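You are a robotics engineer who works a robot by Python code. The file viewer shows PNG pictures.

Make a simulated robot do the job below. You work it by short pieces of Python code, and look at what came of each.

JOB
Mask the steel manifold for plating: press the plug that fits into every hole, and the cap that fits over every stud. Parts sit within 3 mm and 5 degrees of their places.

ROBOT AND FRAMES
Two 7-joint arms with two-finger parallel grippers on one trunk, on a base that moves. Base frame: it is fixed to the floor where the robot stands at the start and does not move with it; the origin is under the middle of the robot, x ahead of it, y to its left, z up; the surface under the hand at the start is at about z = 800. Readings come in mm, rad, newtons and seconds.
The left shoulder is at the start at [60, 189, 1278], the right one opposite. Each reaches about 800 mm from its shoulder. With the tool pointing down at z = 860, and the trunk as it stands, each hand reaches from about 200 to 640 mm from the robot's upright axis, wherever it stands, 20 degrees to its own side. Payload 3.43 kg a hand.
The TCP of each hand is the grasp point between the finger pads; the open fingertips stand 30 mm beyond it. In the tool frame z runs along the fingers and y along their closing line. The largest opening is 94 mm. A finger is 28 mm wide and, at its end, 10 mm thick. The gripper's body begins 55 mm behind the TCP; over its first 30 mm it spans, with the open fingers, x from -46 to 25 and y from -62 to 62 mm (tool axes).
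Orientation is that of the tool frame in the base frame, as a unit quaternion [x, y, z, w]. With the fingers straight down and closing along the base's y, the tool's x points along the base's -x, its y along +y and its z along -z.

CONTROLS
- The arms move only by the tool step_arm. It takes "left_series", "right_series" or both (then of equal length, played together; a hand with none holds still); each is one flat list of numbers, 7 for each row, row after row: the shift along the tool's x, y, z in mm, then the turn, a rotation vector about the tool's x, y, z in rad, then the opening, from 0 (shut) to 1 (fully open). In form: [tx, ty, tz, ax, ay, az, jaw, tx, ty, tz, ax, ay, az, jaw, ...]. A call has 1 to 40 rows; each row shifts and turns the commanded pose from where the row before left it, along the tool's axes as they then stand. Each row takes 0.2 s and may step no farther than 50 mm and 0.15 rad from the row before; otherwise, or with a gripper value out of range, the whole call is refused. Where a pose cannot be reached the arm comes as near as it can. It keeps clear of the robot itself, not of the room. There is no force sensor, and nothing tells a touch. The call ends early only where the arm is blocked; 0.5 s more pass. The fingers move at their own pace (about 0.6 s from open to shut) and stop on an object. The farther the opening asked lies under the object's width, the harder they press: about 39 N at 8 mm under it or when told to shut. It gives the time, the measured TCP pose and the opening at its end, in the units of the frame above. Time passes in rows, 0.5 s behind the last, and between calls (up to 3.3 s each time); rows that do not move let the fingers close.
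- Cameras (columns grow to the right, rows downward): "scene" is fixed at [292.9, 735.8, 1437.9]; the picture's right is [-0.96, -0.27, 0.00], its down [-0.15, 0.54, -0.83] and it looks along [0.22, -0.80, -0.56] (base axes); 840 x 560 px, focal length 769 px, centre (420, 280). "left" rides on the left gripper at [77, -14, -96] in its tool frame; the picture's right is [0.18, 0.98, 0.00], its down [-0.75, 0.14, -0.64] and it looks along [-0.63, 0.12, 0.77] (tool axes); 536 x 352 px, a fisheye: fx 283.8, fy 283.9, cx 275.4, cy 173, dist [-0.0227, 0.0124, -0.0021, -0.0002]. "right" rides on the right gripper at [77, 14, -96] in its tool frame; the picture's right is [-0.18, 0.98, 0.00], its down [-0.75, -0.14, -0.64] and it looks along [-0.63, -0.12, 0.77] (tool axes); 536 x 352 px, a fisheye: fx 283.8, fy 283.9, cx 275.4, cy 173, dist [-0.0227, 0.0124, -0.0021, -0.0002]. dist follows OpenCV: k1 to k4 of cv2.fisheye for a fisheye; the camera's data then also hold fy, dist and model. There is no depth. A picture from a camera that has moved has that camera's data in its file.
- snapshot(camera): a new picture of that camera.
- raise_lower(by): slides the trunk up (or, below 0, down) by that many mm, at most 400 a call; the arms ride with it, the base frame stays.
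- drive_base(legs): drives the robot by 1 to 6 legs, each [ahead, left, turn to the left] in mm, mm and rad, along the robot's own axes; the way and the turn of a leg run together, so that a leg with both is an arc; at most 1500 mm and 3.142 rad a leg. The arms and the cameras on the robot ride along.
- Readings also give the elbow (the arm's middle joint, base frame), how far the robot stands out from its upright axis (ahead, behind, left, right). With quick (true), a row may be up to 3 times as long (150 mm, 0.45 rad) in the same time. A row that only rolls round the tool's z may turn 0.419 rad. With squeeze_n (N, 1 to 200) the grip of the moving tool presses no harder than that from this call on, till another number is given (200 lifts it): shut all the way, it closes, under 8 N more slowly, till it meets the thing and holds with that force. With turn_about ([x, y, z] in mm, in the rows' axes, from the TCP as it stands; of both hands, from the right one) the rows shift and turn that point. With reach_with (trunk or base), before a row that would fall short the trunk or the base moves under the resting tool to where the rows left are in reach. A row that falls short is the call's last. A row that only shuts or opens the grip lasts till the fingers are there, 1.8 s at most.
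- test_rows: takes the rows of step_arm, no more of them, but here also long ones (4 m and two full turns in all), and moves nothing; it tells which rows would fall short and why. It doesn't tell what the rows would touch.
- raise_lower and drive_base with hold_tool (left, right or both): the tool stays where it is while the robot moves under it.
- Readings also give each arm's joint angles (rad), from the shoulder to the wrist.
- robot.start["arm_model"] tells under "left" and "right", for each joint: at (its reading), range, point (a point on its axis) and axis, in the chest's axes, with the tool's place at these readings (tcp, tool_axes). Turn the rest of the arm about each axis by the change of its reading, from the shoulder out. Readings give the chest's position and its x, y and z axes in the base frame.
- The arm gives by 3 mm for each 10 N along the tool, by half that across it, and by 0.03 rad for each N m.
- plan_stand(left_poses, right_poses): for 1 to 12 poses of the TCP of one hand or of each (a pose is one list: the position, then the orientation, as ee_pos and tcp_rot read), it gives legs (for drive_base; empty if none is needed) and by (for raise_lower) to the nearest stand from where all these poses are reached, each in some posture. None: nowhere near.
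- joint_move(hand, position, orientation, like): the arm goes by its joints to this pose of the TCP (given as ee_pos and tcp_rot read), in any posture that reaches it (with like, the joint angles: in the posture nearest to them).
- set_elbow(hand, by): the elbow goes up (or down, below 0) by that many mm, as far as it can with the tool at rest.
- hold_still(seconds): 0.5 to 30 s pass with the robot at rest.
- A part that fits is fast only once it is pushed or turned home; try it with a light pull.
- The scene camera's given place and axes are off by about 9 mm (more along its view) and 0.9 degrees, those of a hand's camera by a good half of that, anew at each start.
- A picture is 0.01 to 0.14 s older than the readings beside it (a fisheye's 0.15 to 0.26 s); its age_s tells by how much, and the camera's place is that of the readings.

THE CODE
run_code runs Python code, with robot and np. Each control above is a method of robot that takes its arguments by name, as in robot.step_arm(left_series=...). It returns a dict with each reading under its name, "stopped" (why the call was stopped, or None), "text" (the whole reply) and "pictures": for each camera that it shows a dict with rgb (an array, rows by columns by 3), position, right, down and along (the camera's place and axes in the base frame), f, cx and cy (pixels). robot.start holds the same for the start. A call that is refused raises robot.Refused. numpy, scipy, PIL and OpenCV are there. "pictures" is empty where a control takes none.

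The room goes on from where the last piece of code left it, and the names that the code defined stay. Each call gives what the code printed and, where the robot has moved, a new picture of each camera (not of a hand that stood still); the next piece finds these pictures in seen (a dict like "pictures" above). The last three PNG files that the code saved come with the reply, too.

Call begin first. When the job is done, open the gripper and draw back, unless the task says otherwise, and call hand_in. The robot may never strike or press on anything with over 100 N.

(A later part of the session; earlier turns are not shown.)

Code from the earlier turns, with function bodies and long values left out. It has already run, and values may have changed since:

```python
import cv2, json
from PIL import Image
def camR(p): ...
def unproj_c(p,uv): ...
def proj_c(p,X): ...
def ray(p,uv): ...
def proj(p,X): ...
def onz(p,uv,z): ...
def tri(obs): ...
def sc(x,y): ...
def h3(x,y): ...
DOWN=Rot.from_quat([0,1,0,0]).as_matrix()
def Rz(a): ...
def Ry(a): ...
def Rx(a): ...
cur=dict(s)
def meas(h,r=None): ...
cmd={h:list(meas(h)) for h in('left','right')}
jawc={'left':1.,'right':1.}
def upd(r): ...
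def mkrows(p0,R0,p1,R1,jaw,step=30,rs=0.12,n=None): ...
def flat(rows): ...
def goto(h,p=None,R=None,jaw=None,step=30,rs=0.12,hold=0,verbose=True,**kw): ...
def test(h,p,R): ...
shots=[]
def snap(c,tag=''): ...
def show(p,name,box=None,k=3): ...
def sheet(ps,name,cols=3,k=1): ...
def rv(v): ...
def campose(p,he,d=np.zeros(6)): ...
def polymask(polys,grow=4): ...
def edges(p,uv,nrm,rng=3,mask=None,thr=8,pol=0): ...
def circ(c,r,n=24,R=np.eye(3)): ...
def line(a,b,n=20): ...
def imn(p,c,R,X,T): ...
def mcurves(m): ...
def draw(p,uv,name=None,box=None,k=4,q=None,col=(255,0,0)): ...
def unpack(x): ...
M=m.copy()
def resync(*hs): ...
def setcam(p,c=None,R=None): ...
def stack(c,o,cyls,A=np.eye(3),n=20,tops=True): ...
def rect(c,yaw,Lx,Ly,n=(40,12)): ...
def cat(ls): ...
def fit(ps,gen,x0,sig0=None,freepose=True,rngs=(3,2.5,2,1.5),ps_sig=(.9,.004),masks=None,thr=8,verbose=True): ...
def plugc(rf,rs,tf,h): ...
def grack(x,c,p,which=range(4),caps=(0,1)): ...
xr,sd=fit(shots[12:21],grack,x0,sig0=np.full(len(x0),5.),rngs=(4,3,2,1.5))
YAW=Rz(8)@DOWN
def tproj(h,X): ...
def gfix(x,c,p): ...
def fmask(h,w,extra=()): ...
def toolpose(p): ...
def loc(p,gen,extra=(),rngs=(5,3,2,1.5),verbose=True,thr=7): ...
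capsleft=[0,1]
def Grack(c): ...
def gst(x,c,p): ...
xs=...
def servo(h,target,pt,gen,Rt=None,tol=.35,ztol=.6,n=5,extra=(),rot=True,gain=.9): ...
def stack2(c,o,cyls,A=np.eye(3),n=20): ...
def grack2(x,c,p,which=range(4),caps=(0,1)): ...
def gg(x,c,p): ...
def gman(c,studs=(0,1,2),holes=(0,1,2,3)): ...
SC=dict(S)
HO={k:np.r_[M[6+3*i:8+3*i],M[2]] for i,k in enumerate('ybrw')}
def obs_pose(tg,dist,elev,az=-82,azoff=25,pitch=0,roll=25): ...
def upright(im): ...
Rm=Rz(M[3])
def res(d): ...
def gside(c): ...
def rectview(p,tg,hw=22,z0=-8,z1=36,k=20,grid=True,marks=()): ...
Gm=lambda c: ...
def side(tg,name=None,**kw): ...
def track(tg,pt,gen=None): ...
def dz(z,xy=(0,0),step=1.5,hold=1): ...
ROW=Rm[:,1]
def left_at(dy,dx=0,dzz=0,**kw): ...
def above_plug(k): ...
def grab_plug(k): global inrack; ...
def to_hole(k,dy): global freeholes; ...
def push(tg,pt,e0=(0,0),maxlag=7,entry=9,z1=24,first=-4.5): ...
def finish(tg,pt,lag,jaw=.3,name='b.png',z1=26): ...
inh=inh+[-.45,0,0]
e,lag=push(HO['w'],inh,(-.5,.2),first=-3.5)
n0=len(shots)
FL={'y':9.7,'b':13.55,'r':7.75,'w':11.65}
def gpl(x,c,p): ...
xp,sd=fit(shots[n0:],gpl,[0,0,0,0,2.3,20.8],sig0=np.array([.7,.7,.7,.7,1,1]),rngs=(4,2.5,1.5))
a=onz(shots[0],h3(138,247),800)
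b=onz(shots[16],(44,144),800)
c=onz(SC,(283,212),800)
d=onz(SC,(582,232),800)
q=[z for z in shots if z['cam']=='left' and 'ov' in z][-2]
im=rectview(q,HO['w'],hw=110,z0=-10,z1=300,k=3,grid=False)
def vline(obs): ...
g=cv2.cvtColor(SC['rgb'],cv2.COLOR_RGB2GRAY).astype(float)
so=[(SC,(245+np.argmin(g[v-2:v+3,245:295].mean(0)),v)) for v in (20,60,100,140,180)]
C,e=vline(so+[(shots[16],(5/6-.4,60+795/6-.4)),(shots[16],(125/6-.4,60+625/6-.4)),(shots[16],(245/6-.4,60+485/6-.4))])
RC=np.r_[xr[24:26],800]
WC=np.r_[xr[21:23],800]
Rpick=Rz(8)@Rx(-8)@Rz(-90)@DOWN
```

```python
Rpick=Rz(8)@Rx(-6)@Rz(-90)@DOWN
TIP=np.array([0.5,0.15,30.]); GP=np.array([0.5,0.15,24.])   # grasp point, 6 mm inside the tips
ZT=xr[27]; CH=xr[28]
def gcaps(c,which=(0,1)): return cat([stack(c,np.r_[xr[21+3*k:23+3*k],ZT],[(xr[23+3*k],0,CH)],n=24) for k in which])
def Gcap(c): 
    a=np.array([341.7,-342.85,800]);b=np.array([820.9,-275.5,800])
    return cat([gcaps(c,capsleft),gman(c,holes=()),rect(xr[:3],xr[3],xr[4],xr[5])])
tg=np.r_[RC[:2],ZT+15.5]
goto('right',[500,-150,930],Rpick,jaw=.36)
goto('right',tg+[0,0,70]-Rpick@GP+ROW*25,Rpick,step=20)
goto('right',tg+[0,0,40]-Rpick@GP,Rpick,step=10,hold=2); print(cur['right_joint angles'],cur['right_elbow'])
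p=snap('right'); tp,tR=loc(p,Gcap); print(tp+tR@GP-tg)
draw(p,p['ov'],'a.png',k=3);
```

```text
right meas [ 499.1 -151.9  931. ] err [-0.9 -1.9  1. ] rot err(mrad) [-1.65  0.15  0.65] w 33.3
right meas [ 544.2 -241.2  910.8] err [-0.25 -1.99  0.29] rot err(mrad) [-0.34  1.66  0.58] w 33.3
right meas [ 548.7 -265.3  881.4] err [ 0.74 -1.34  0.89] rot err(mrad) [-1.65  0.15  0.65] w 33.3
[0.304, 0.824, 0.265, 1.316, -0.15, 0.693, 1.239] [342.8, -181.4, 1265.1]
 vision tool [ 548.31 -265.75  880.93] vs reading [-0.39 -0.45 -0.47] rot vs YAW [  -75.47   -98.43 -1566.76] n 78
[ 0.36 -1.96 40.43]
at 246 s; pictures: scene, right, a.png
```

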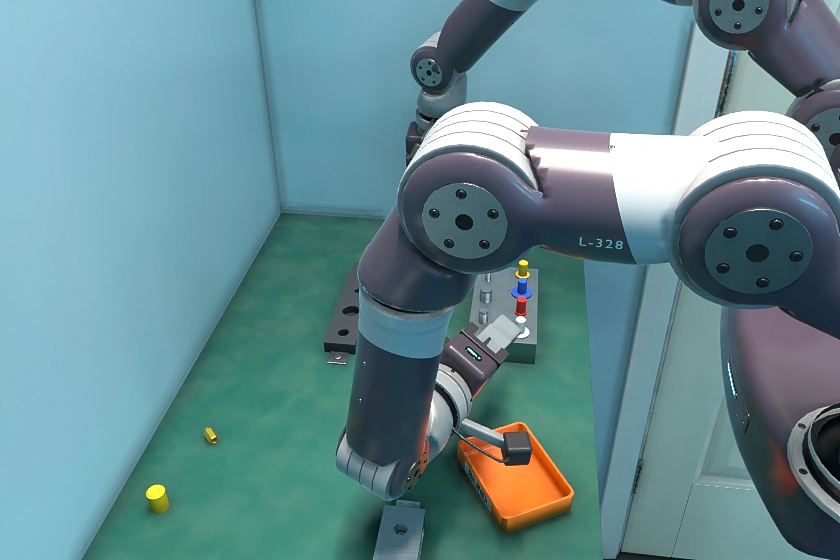

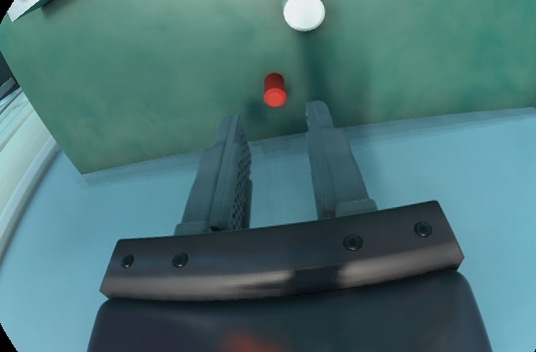

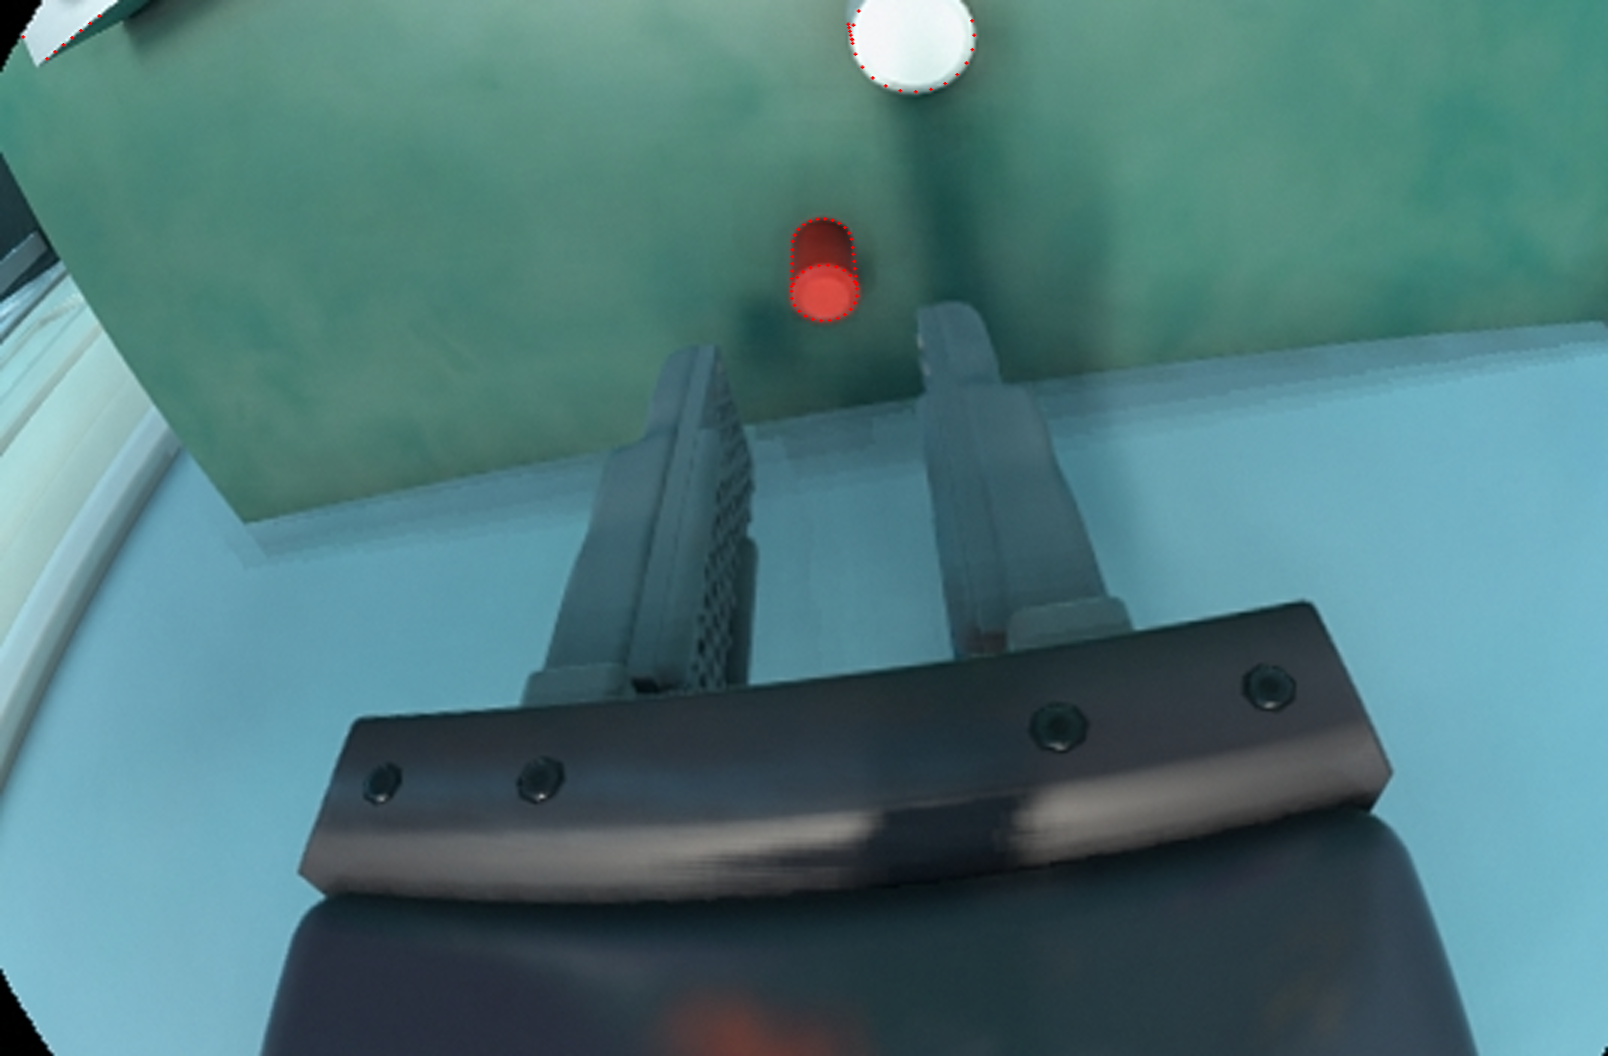

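```python
dz(-20,(-.3,2),step=6,hold=2)
p,tp,tR=servo('right',tg+[0,0,20],GP,Gcap,Rt=Rpick,tol=.8,ztol=1,gain=.8,n=2,rot=False)
dz(-20,step=5,hold=2)
p,tp,tR=servo('right',tg,GP,Gcap,Rt=Rpick,tol=.4,ztol=.8,gain=.6,n=5,rot=False)
pre=p; v0=tR.T@(np.r_[RC[:2],ZT]-tp); ax0=tR.T@[0,0,1.]; print('cap base in tool',v0,'axis',ax0)
draw(p,p['ov'],'a.png',(200,20,360,180),7);
```

```text
servo 0 err [ 1.24  0.85 -0.78] rot [ 4.24 -3.71 -3.83] vis-read [-0.41 -0.41 -1.01] read-cmd [-0.46 -2.34  1.79] n 90
 servo 1 err [-0.2  -0.08  0.68] rot [ 4.49 -3.77 -3.79] vis-read [-0.36 -0.28 -0.38] read-cmd [-0.05 -2.22  0.31] n 91
 servo 0 err [-0.3   0.35  0.58] rot [ 4.96 -2.21 -3.25] vis-read [-0.5  -0.39 -1.68] read-cmd [ 0.15 -2.52  1.71] n 93
 servo 1 err [-0.12  0.34  0.23] rot [ 4.97 -0.92 -3.41] vis-read [-0.71 -0.38 -1.42] read-cmd [ 0.33 -2.73  1.46] n 91
cap base in tool [ 2.52  0.1  39.14] axis [-0.11 -0.   -0.99]
at 250 s; pictures: scene, right, a.png
```

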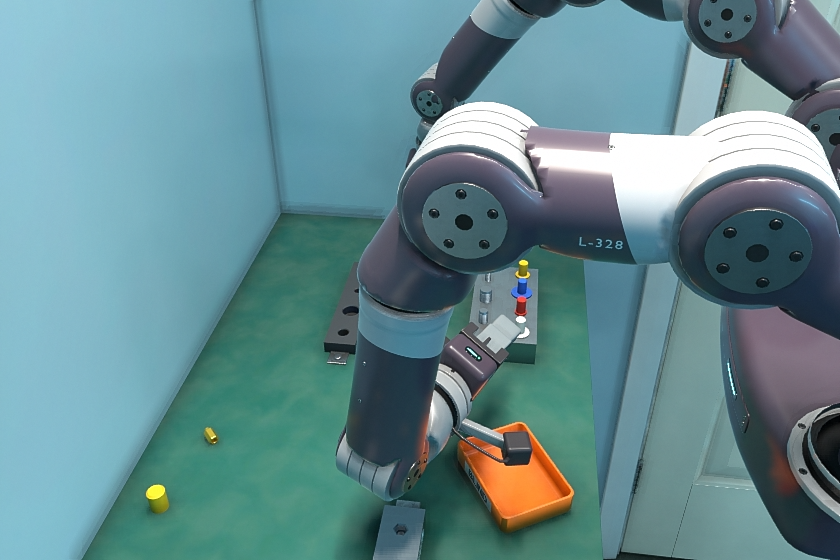

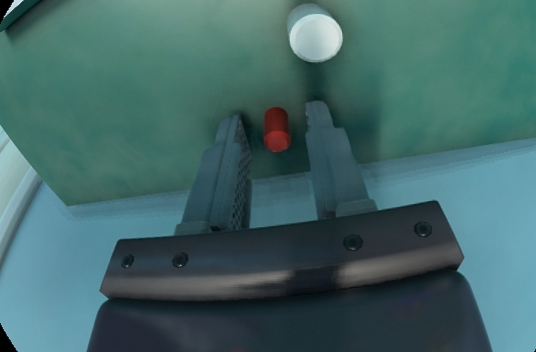

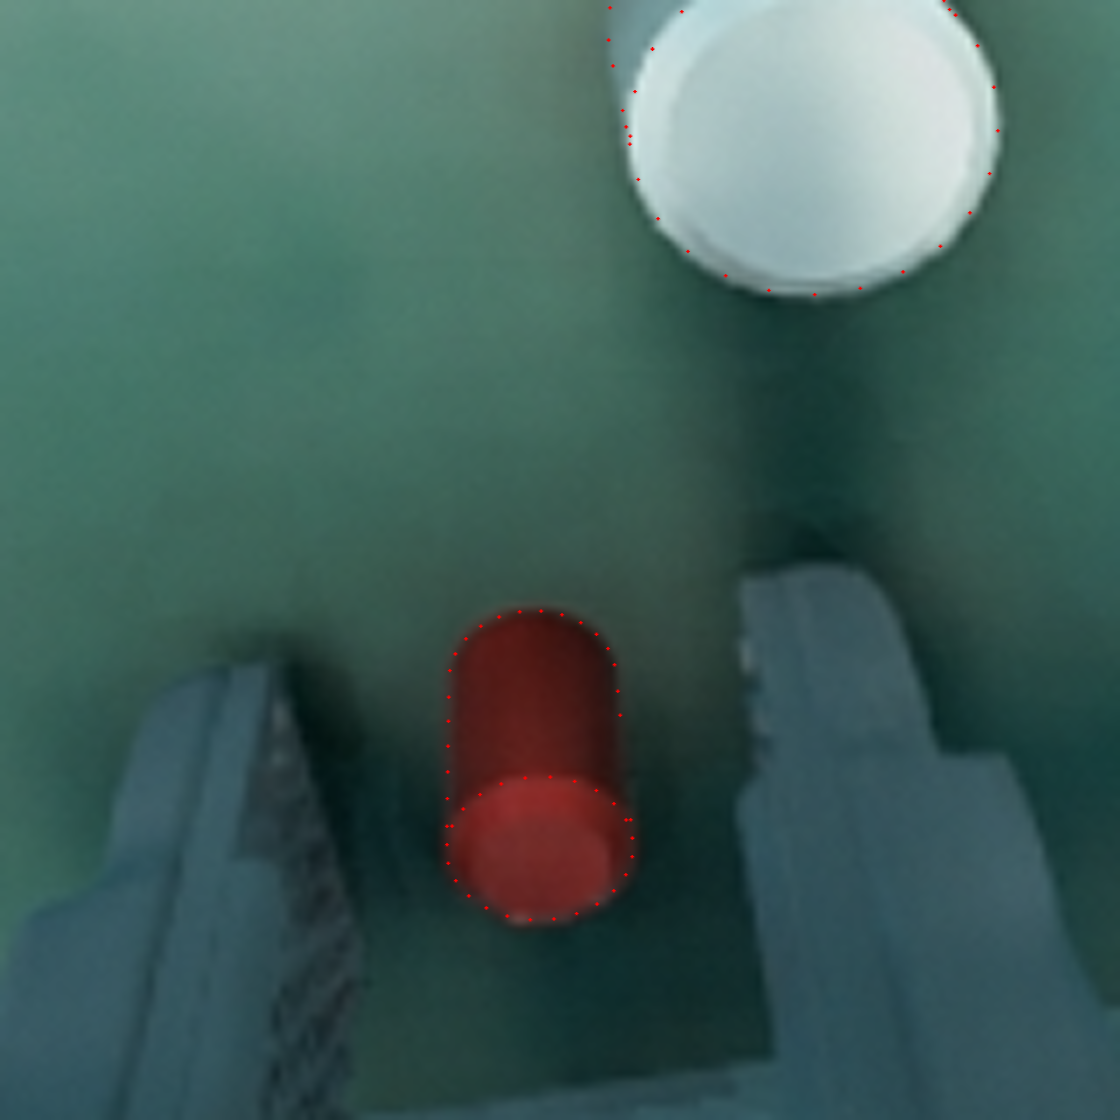

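```python
def close_slow(h,ws):
    rows=[[0]*6+[w/94] for w in ws]+[[0]*7]*3
    upd(robot.step_arm(**{h+'_series':flat(rows)})); jawc[h]=0.; print('width',cur[h+'_gripper_width'])
close_slow('right',[26,20,16,13,10,6])
pg=snap('right')
dz(5,step=2); dz(40,ROW[:2]*10,step=8,hold=2); ph=snap('right')
sheet([draw(q,None,box=(235,85,315,175),k=7) for q in(pre,pg,ph)],'b.png',3)
capsleft=[0]
ST={k:np.r_[xs[3*i:3*i+2],M[2]] for i,k in enumerate('rwy')}; SH=xs[9]
Rplace=Rz(90)@Rpick
goto('right',[520,-190,930],Rpick); goto('right',[470,-150,930],Rplace)
inh=v0.copy()
goto('right',ST['r']+[0,0,SH+12]-Rplace@inh,Rplace,step=10,hold=2); print(cur['right_joint angles'])
left_at(30)
def Gm(c): 
    return cat([gpl(np.r_[0,0,0,0,xp[4:]],c,None)])
p=snap('right'); tp,tR=loc(p,Gm); print('cap base rel. stud',Rm.T@(tp+tR@inh-ST['r']),'axis',tR@ax0)
draw(p,p['ov'],'c.png',(170,0,520,200),4)
side(ST['r'],'a.png',z0=-4,z1=52,k=16);
```

```text
width 12.6
right meas [ 520.  -191.8  930. ] err [ 0.  -1.8  0. ] rot err(mrad) [-3.03 -1.44 -0.59] w 12.6
right meas [ 470.1 -151.6  930.9] err [ 0.1 -1.6  0.9] rot err(mrad) [-3.28  2.17 -3.45] w 12.6
right meas [ 445.1 -130.3  903.2] err [-1.38 -0.54  1.77] rot err(mrad) [-3.35  0.16  0.53] w 12.6
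[0.098, 0.361, 0.478, 1.885, 0.068, 0.314, -0.302]
left meas [410.7  -0.9 901.9] err [-0.48  0.07 -1.5 ] rot err(mrad) [-4.84  4.09 -3.98] w 0.0
 vision tool [ 444.72 -130.68  903.27] vs reading [-0.28  0.02  0.27] rot vs YAW [   8.49 -104.6     0.48] n 221
cap base rel. stud [-1.87 -0.91 32.12] axis [0.   0.01 1.  ]
at 263 s; pictures: scene, right, left, b.png, c.png, a.png
```

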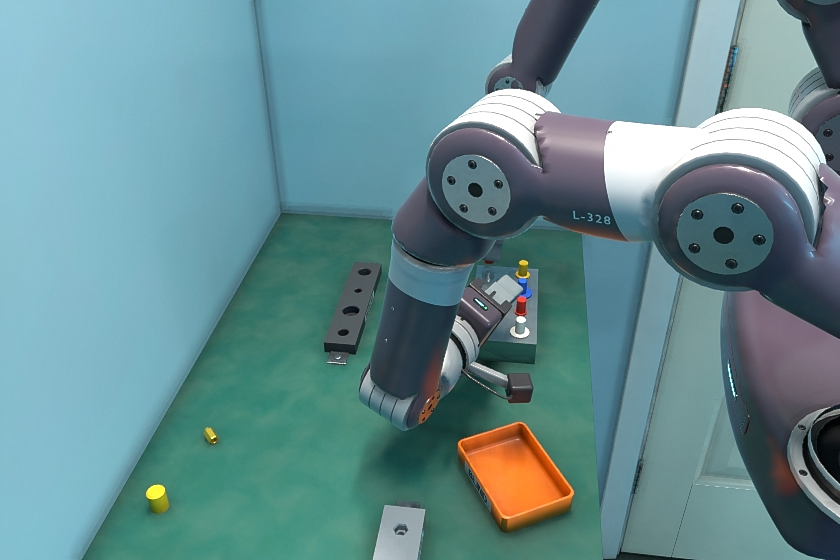

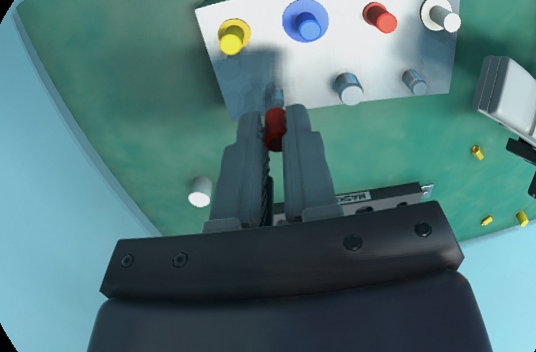

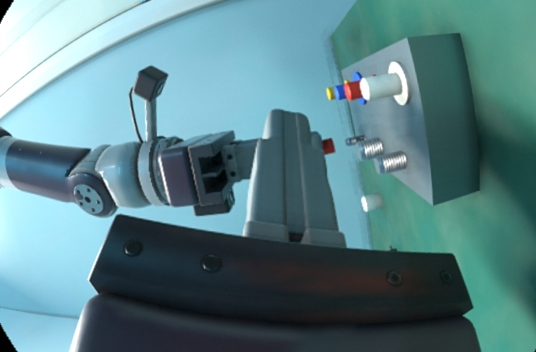

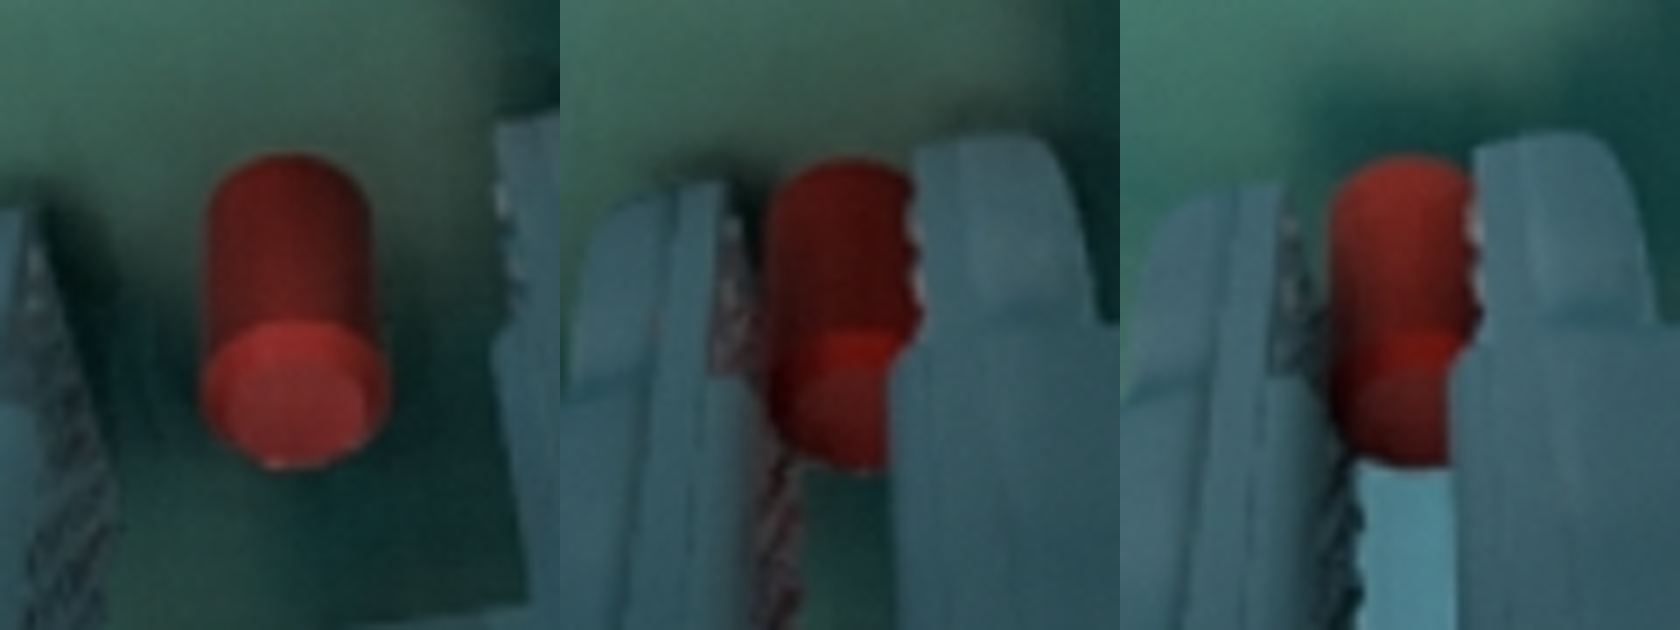

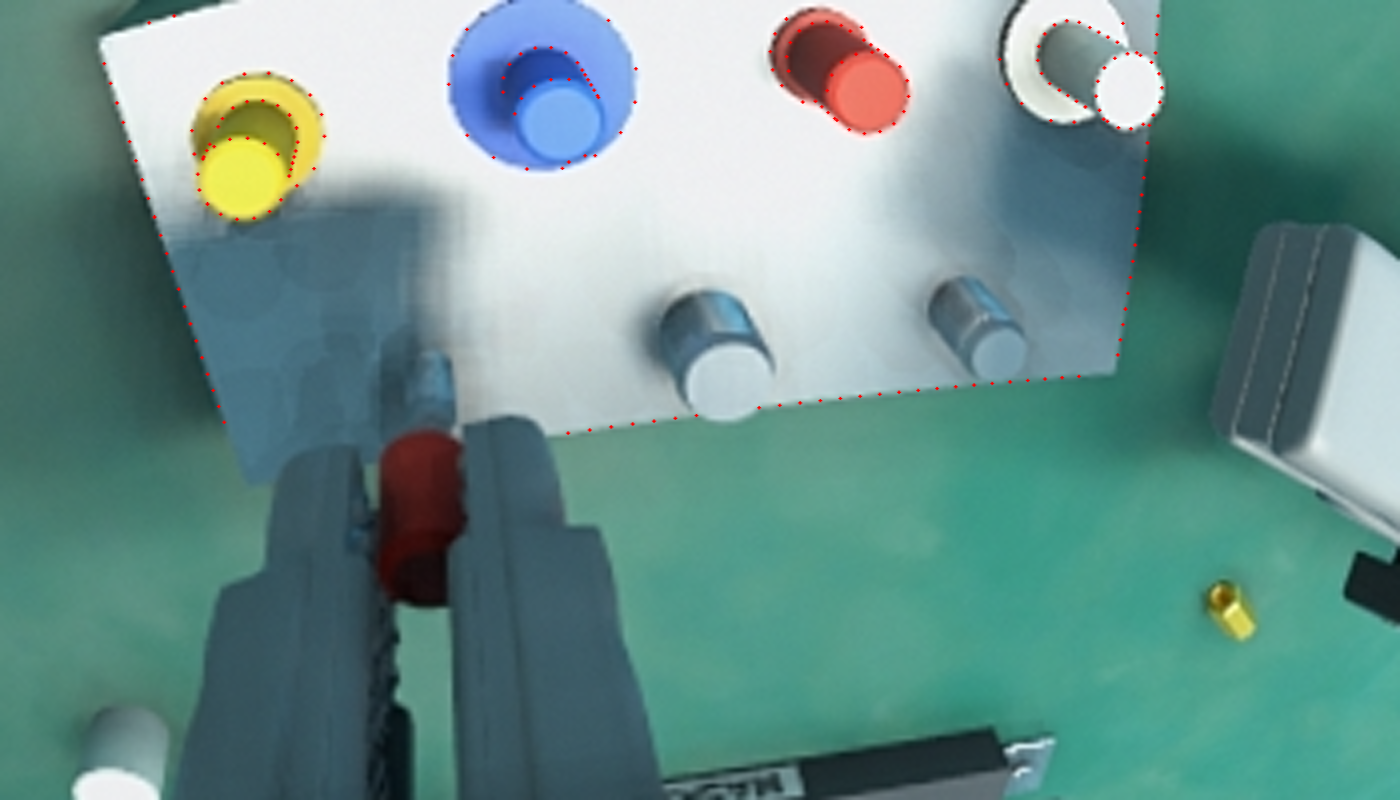

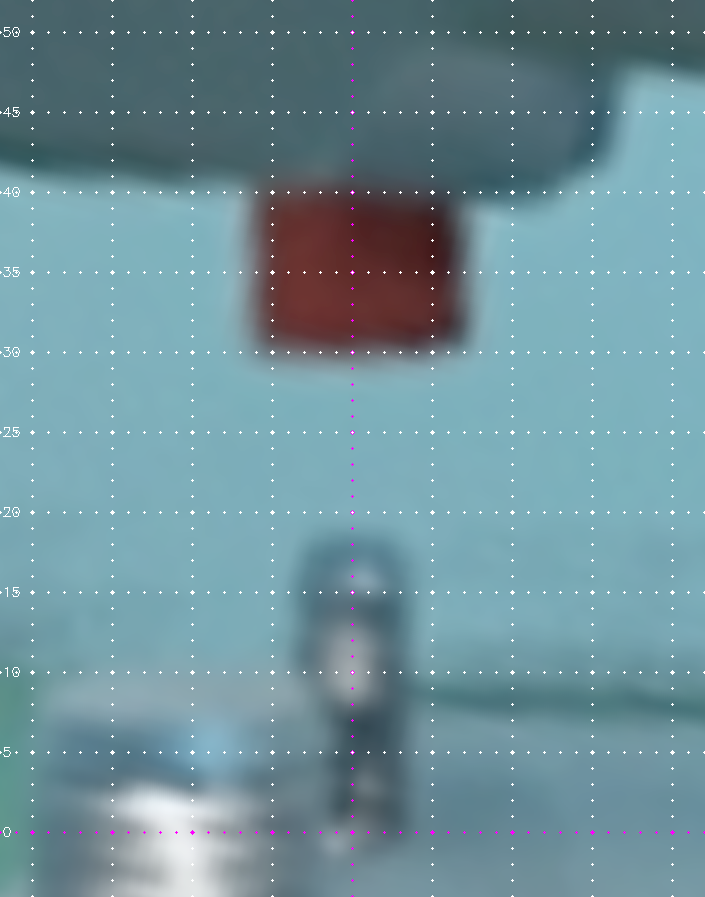

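```python
inh=inh+tR.T@(Rm@np.array([1.5,0,-1.8]))
Rt=Rplace
p,tp,tR=servo('right',ST['r']+[0,0,SH+3],inh,Gm,Rt=Rplace,tol=.35,ztol=1,gain=.7,n=6) if False else (p,tp,tR)
dz(-8,(.3,.9),step=3,hold=2)
p,tp,tR=servo('right',ST['r']+[0,0,SH+3],inh,Gm,Rt=Rplace,tol=.35,ztol=1,gain=.7,n=6)
side(ST['r'],'a.png',z0=-4,z1=44,k=18)
draw(p,proj(p,stack(p['c'],tp+tR@inh,[(6.8,0,22.5)])[0]),'b.png',(235,75,315,175),9);
```

```text
servo 0 err [-1.94  1.08 -0.09] rot [ 6.16 -0.07  0.19] vis-read [0.04 0.19 0.42] read-cmd [ 0.12 -2.14  0.47] n 217
 servo 1 err [-0.12  0.04 -0.15] rot [ 6.85  0.68 -0.29] vis-read [ 0.39 -0.04 -0.32] read-cmd [-0.72 -1.41  1.34] n 221
at 265 s; pictures: scene, right, a.png, b.png
```

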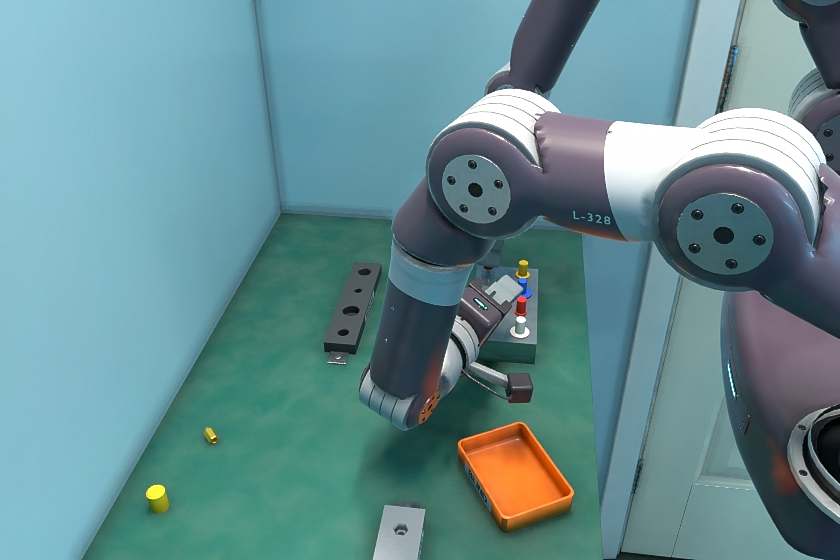

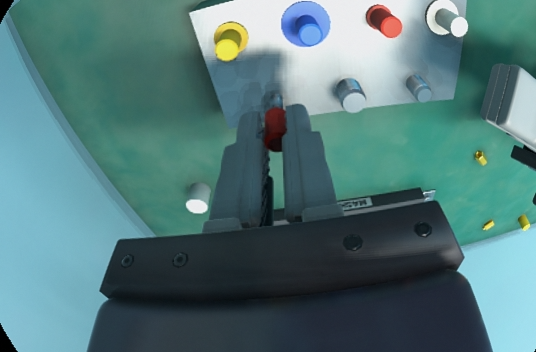

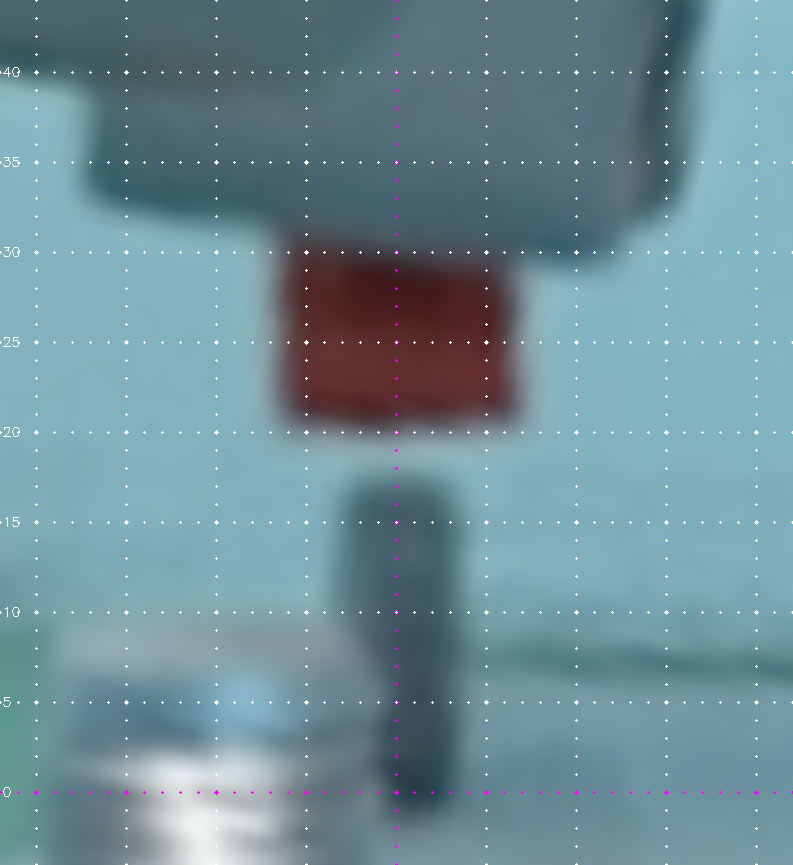

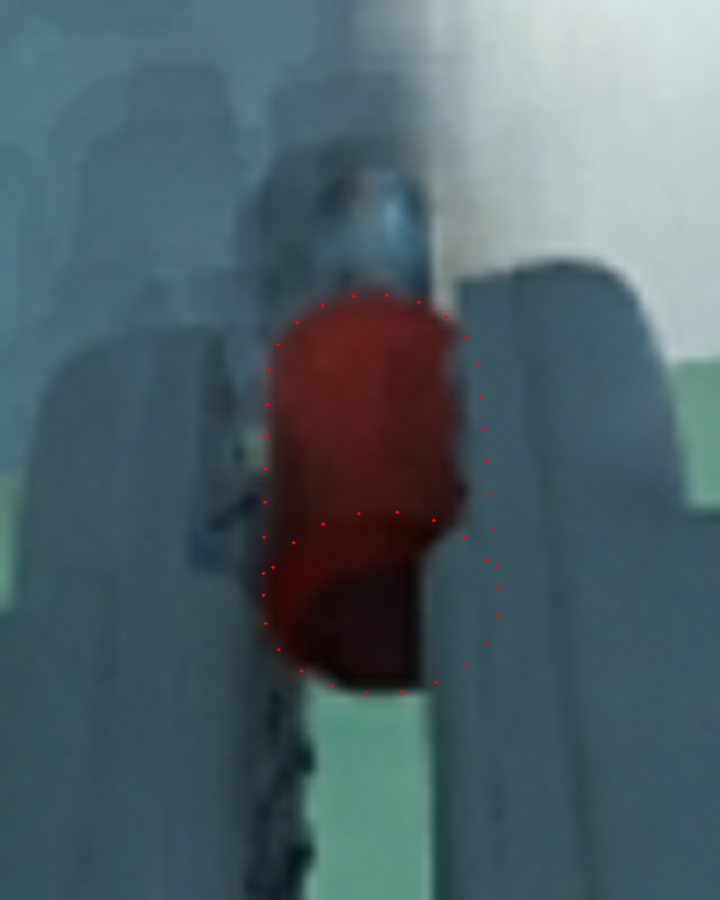

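```python
def pushcap(tg,pt,e0=(0,0),maxlag=7):
    ims=[]; e,lag,p=track(tg,pt); l0=lag[2]; e[:2]=-2*np.array(e0)
    for i in range(16):
        dz(-2.5,-.5*e[:2] if e[2]>14 else (0,0)); e,lag,p=track(tg,pt); ims.append(side(tg,k=8,z1=30,z0=-6,hw=20))
        if e[2]>14 and lag[2]-l0>3: print('caught at entry'); break
        if lag[2]>maxlag: break
    sheet(ims,'a.png',5); return e,lag,p
e,lag,p=pushcap(ST['r'],inh,maxlag=8)
show(p,'b.png',(235,75,315,175),7)
```

```text
part [ 0.13 -0.04 21.42] lag(vis-cmd) [-0.32 -1.46  1.  ] read-cmd [-0.72 -1.41  1.34] w 12.6 tilt [   7.8  -104.29    0.69]
 part [ 0.97  0.36 20.14] lag(vis-cmd) [ 0.53 -1.05  2.23] read-cmd [ 0.48 -0.71  1.24] w 12.6 tilt [   7.75 -104.13    0.68]
 part [ 0.34 -0.54 17.61] lag(vis-cmd) [ 0.37 -1.81  2.19] read-cmd [ 1.17 -1.83  1.64] w 12.6 tilt [   8.71 -104.34    0.24]
 part [-0.31 -0.24 14.65] lag(vis-cmd) [-0.07 -1.77  1.74] read-cmd [ 0.34 -2.    0.74] w 12.6 tilt [   8.19 -103.67    0.45]
 part [-0.11 -0.41 12.49] lag(vis-cmd) [-0.03 -2.11  2.08] read-cmd [ 0.78 -1.52  0.64] w 12.6 tilt [   9.54 -103.68    1.1 ]
 part [0.03 0.3  9.72] lag(vis-cmd) [ 0.1  -1.34  1.81] read-cmd [ 0.28 -1.02  0.14] w 12.6 tilt [   8.07 -103.71    0.47]
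 part [-0.09 -0.21  7.55] lag(vis-cmd) [-0.03 -1.85  2.14] read-cmd [-0.42 -2.92  1.04] w 12.6 tilt [   8.18 -104.17    0.97]
 part [ 0.12 -0.13  3.21] lag(vis-cmd) [ 0.19 -1.77  0.3 ] read-cmd [-0.12 -2.82  0.34] w 12.6 tilt [   7.94 -103.71    1.13]
 part [-0.4  -0.3   0.83] lag(vis-cmd) [-0.32 -1.94  0.42] read-cmd [-0.42 -1.82  0.74] w 12.6 tilt [   8.1  -103.57    0.96]
 part [-0.58  0.18  0.12] lag(vis-cmd) [-0.54 -1.45  2.2 ] read-cmd [-0.92 -1.22  1.84] w 12.6 tilt [   7.84 -104.64    0.64]
 part [-0.33  0.06  0.04] lag(vis-cmd) [-0.36 -1.6   4.63] read-cmd [-0.62 -1.02  4.44] w 12.6 tilt [   8.63 -106.36    0.92]
 part [-0.05  0.22  0.18] lag(vis-cmd) [-0.15 -1.42  7.25] read-cmd [-0.62 -1.12  6.84] w 12.5 tilt [   8.11 -107.82    1.59]
 part [-0.11  0.23  0.03] lag(vis-cmd) [-0.31 -1.35  9.59] read-cmd [-0.82 -1.02  9.24] w 12.5 tilt [   6.55 -110.55    0.47]
at 274 s; pictures: scene, right, a.png, b.png
```

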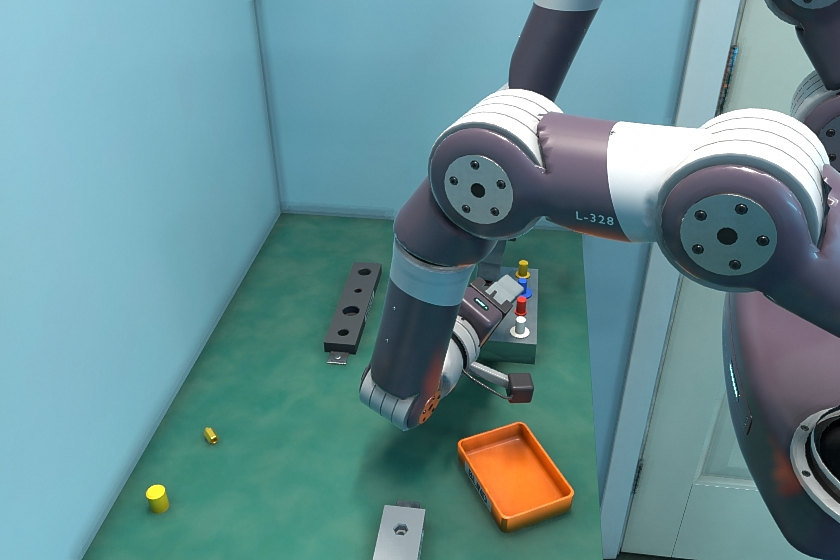

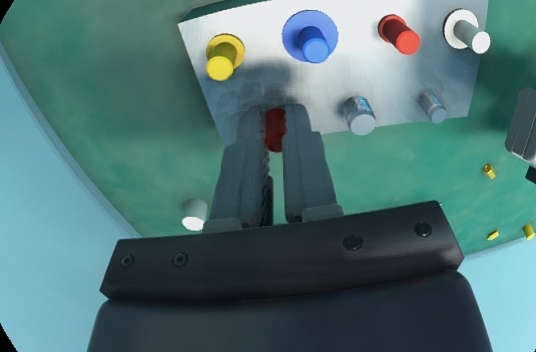

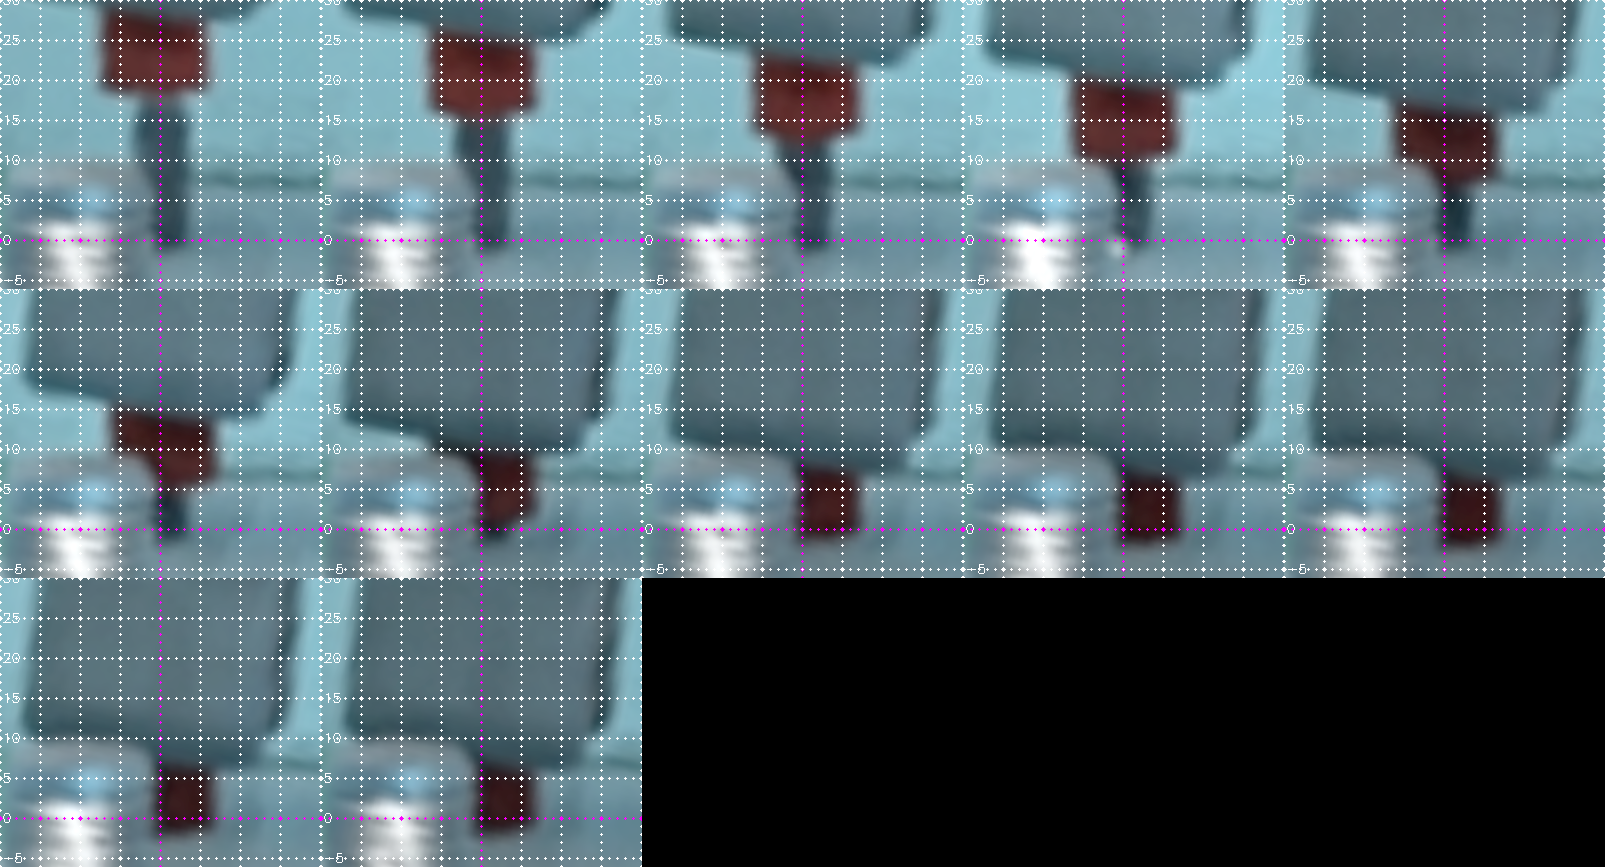

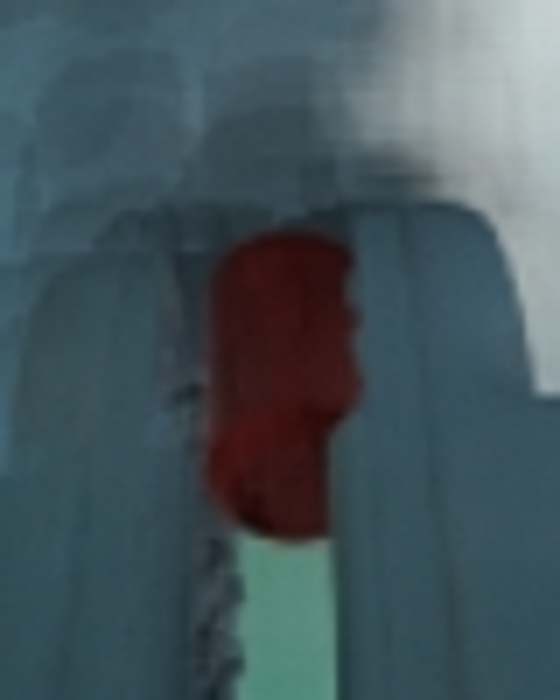

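```python
dz(8.3,step=2); e,lag,p=track(ST['r'],inh)
dz(1.5); e,lag,p=track(ST['r'],inh)
dz(1.2); e,lag,p=track(ST['r'],inh)
side(ST['r'],'a.png',z0=-6,z1=26,k=18);
```

```text
part [-0.24  0.21 -0.01] lag(vis-cmd) [-0.19 -1.39  1.28] read-cmd [-0.62 -1.12  0.94] w 12.5 tilt [   6.95 -104.47   -0.64]
 part [-0.28  0.16 -0.03] lag(vis-cmd) [-0.18 -1.42 -0.24] read-cmd [-0.62 -1.12 -0.56] w 12.5 tilt [   6.68 -103.14   -0.98]
 part [-0.35  0.13  0.02] lag(vis-cmd) [-0.22 -1.45 -1.39] read-cmd [-0.62 -1.12 -1.76] w 12.5 tilt [   6.61 -102.53    0.47]
at 276 s; pictures: scene, a.png
```

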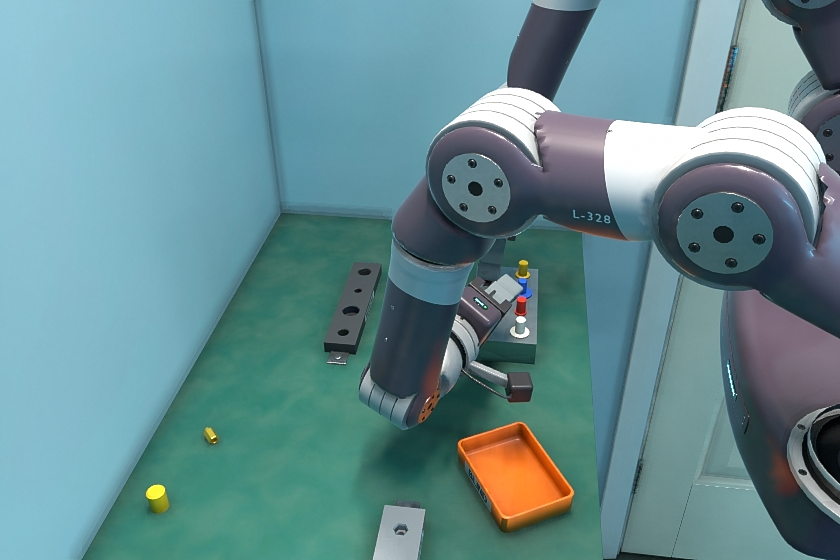

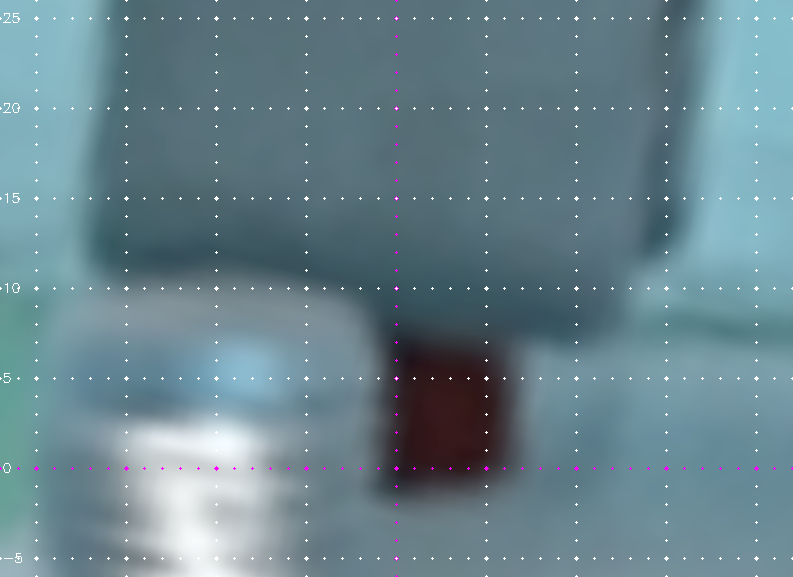

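```python
dz(-9,step=2); e,lag,p=track(ST['r'],inh)
dz(lag[2]-1,step=2); e,lag,p=track(ST['r'],inh)
goto('right',jaw=.32,hold=3,verbose=False)
dz(45,step=8)
side(ST['r'],'b.png',z1=30,k=16)
cmd['right'][0]=cmd['right'][0]+[0,-1.4,1.2]
left_at(70)
ZT=799.6; CH=22.5
xr[21:23]=xr[21:23]   # white cap
tg=np.r_[WC[:2],ZT+16.5]
goto('right',np.r_[WC[:2],915],YAW,jaw=.45)
goto('right',tg+[0,0,35]-YAW@GP,YAW,step=10,hold=2)
def gwc(x,c,p): return cat([stack(c,np.r_[x[:2],x[2]],[(x[3],0,x[4])],n=32),gman(c,holes=()),rect(xr[:3],xr[3],xr[4],xr[5])])
p=snap('right'); p['mask']=fmask('right',p['w']); setcam(p)
xw,sd=fit([p,pre,shots[18],shots[19],shots[20],shots[17]],gwc,[WC[0],WC[1],800,10.85,22],sig0=np.array([2,2,2,.5,1])); print(xw,sd[:5])
draw(p,p['ov'],'a.png',k=3);
```

```text
part [-0.32  0.16  0.03] lag(vis-cmd) [-0.36 -1.4   7.61] read-cmd [-0.82 -1.02  7.24] w 12.5 tilt [   6.29 -106.42   -0.47]
 part [-0.41  0.14  0.01] lag(vis-cmd) [-0.31 -1.45  0.98] read-cmd [-0.72 -1.12  0.62] w 12.5 tilt [   6.92 -103.05    0.57]
left meas [404.   38.9 903.4] err [-1.57  0.26  0.  ] rot err(mrad) [-1.92  2.34  1.24] w 0.0
right meas [ 567.  -212.7  912.8] err [ 0.43 -1.03 -2.2 ] rot err(mrad) [-2.13  1.85  2.42] w 42.3
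right meas [ 566.7 -211.3  875.1] err [-0.39  0.45  0.  ] rot err(mrad) [-2.27  3.85  2.42] w 42.3
cost 86.5 n 636
[ 566.24 -211.24  802.35   10.85   21.57] [0.31 0.14 0.57 0.04 0.2 ]
at 285 s; pictures: scene, right, left, b.png, a.png
```

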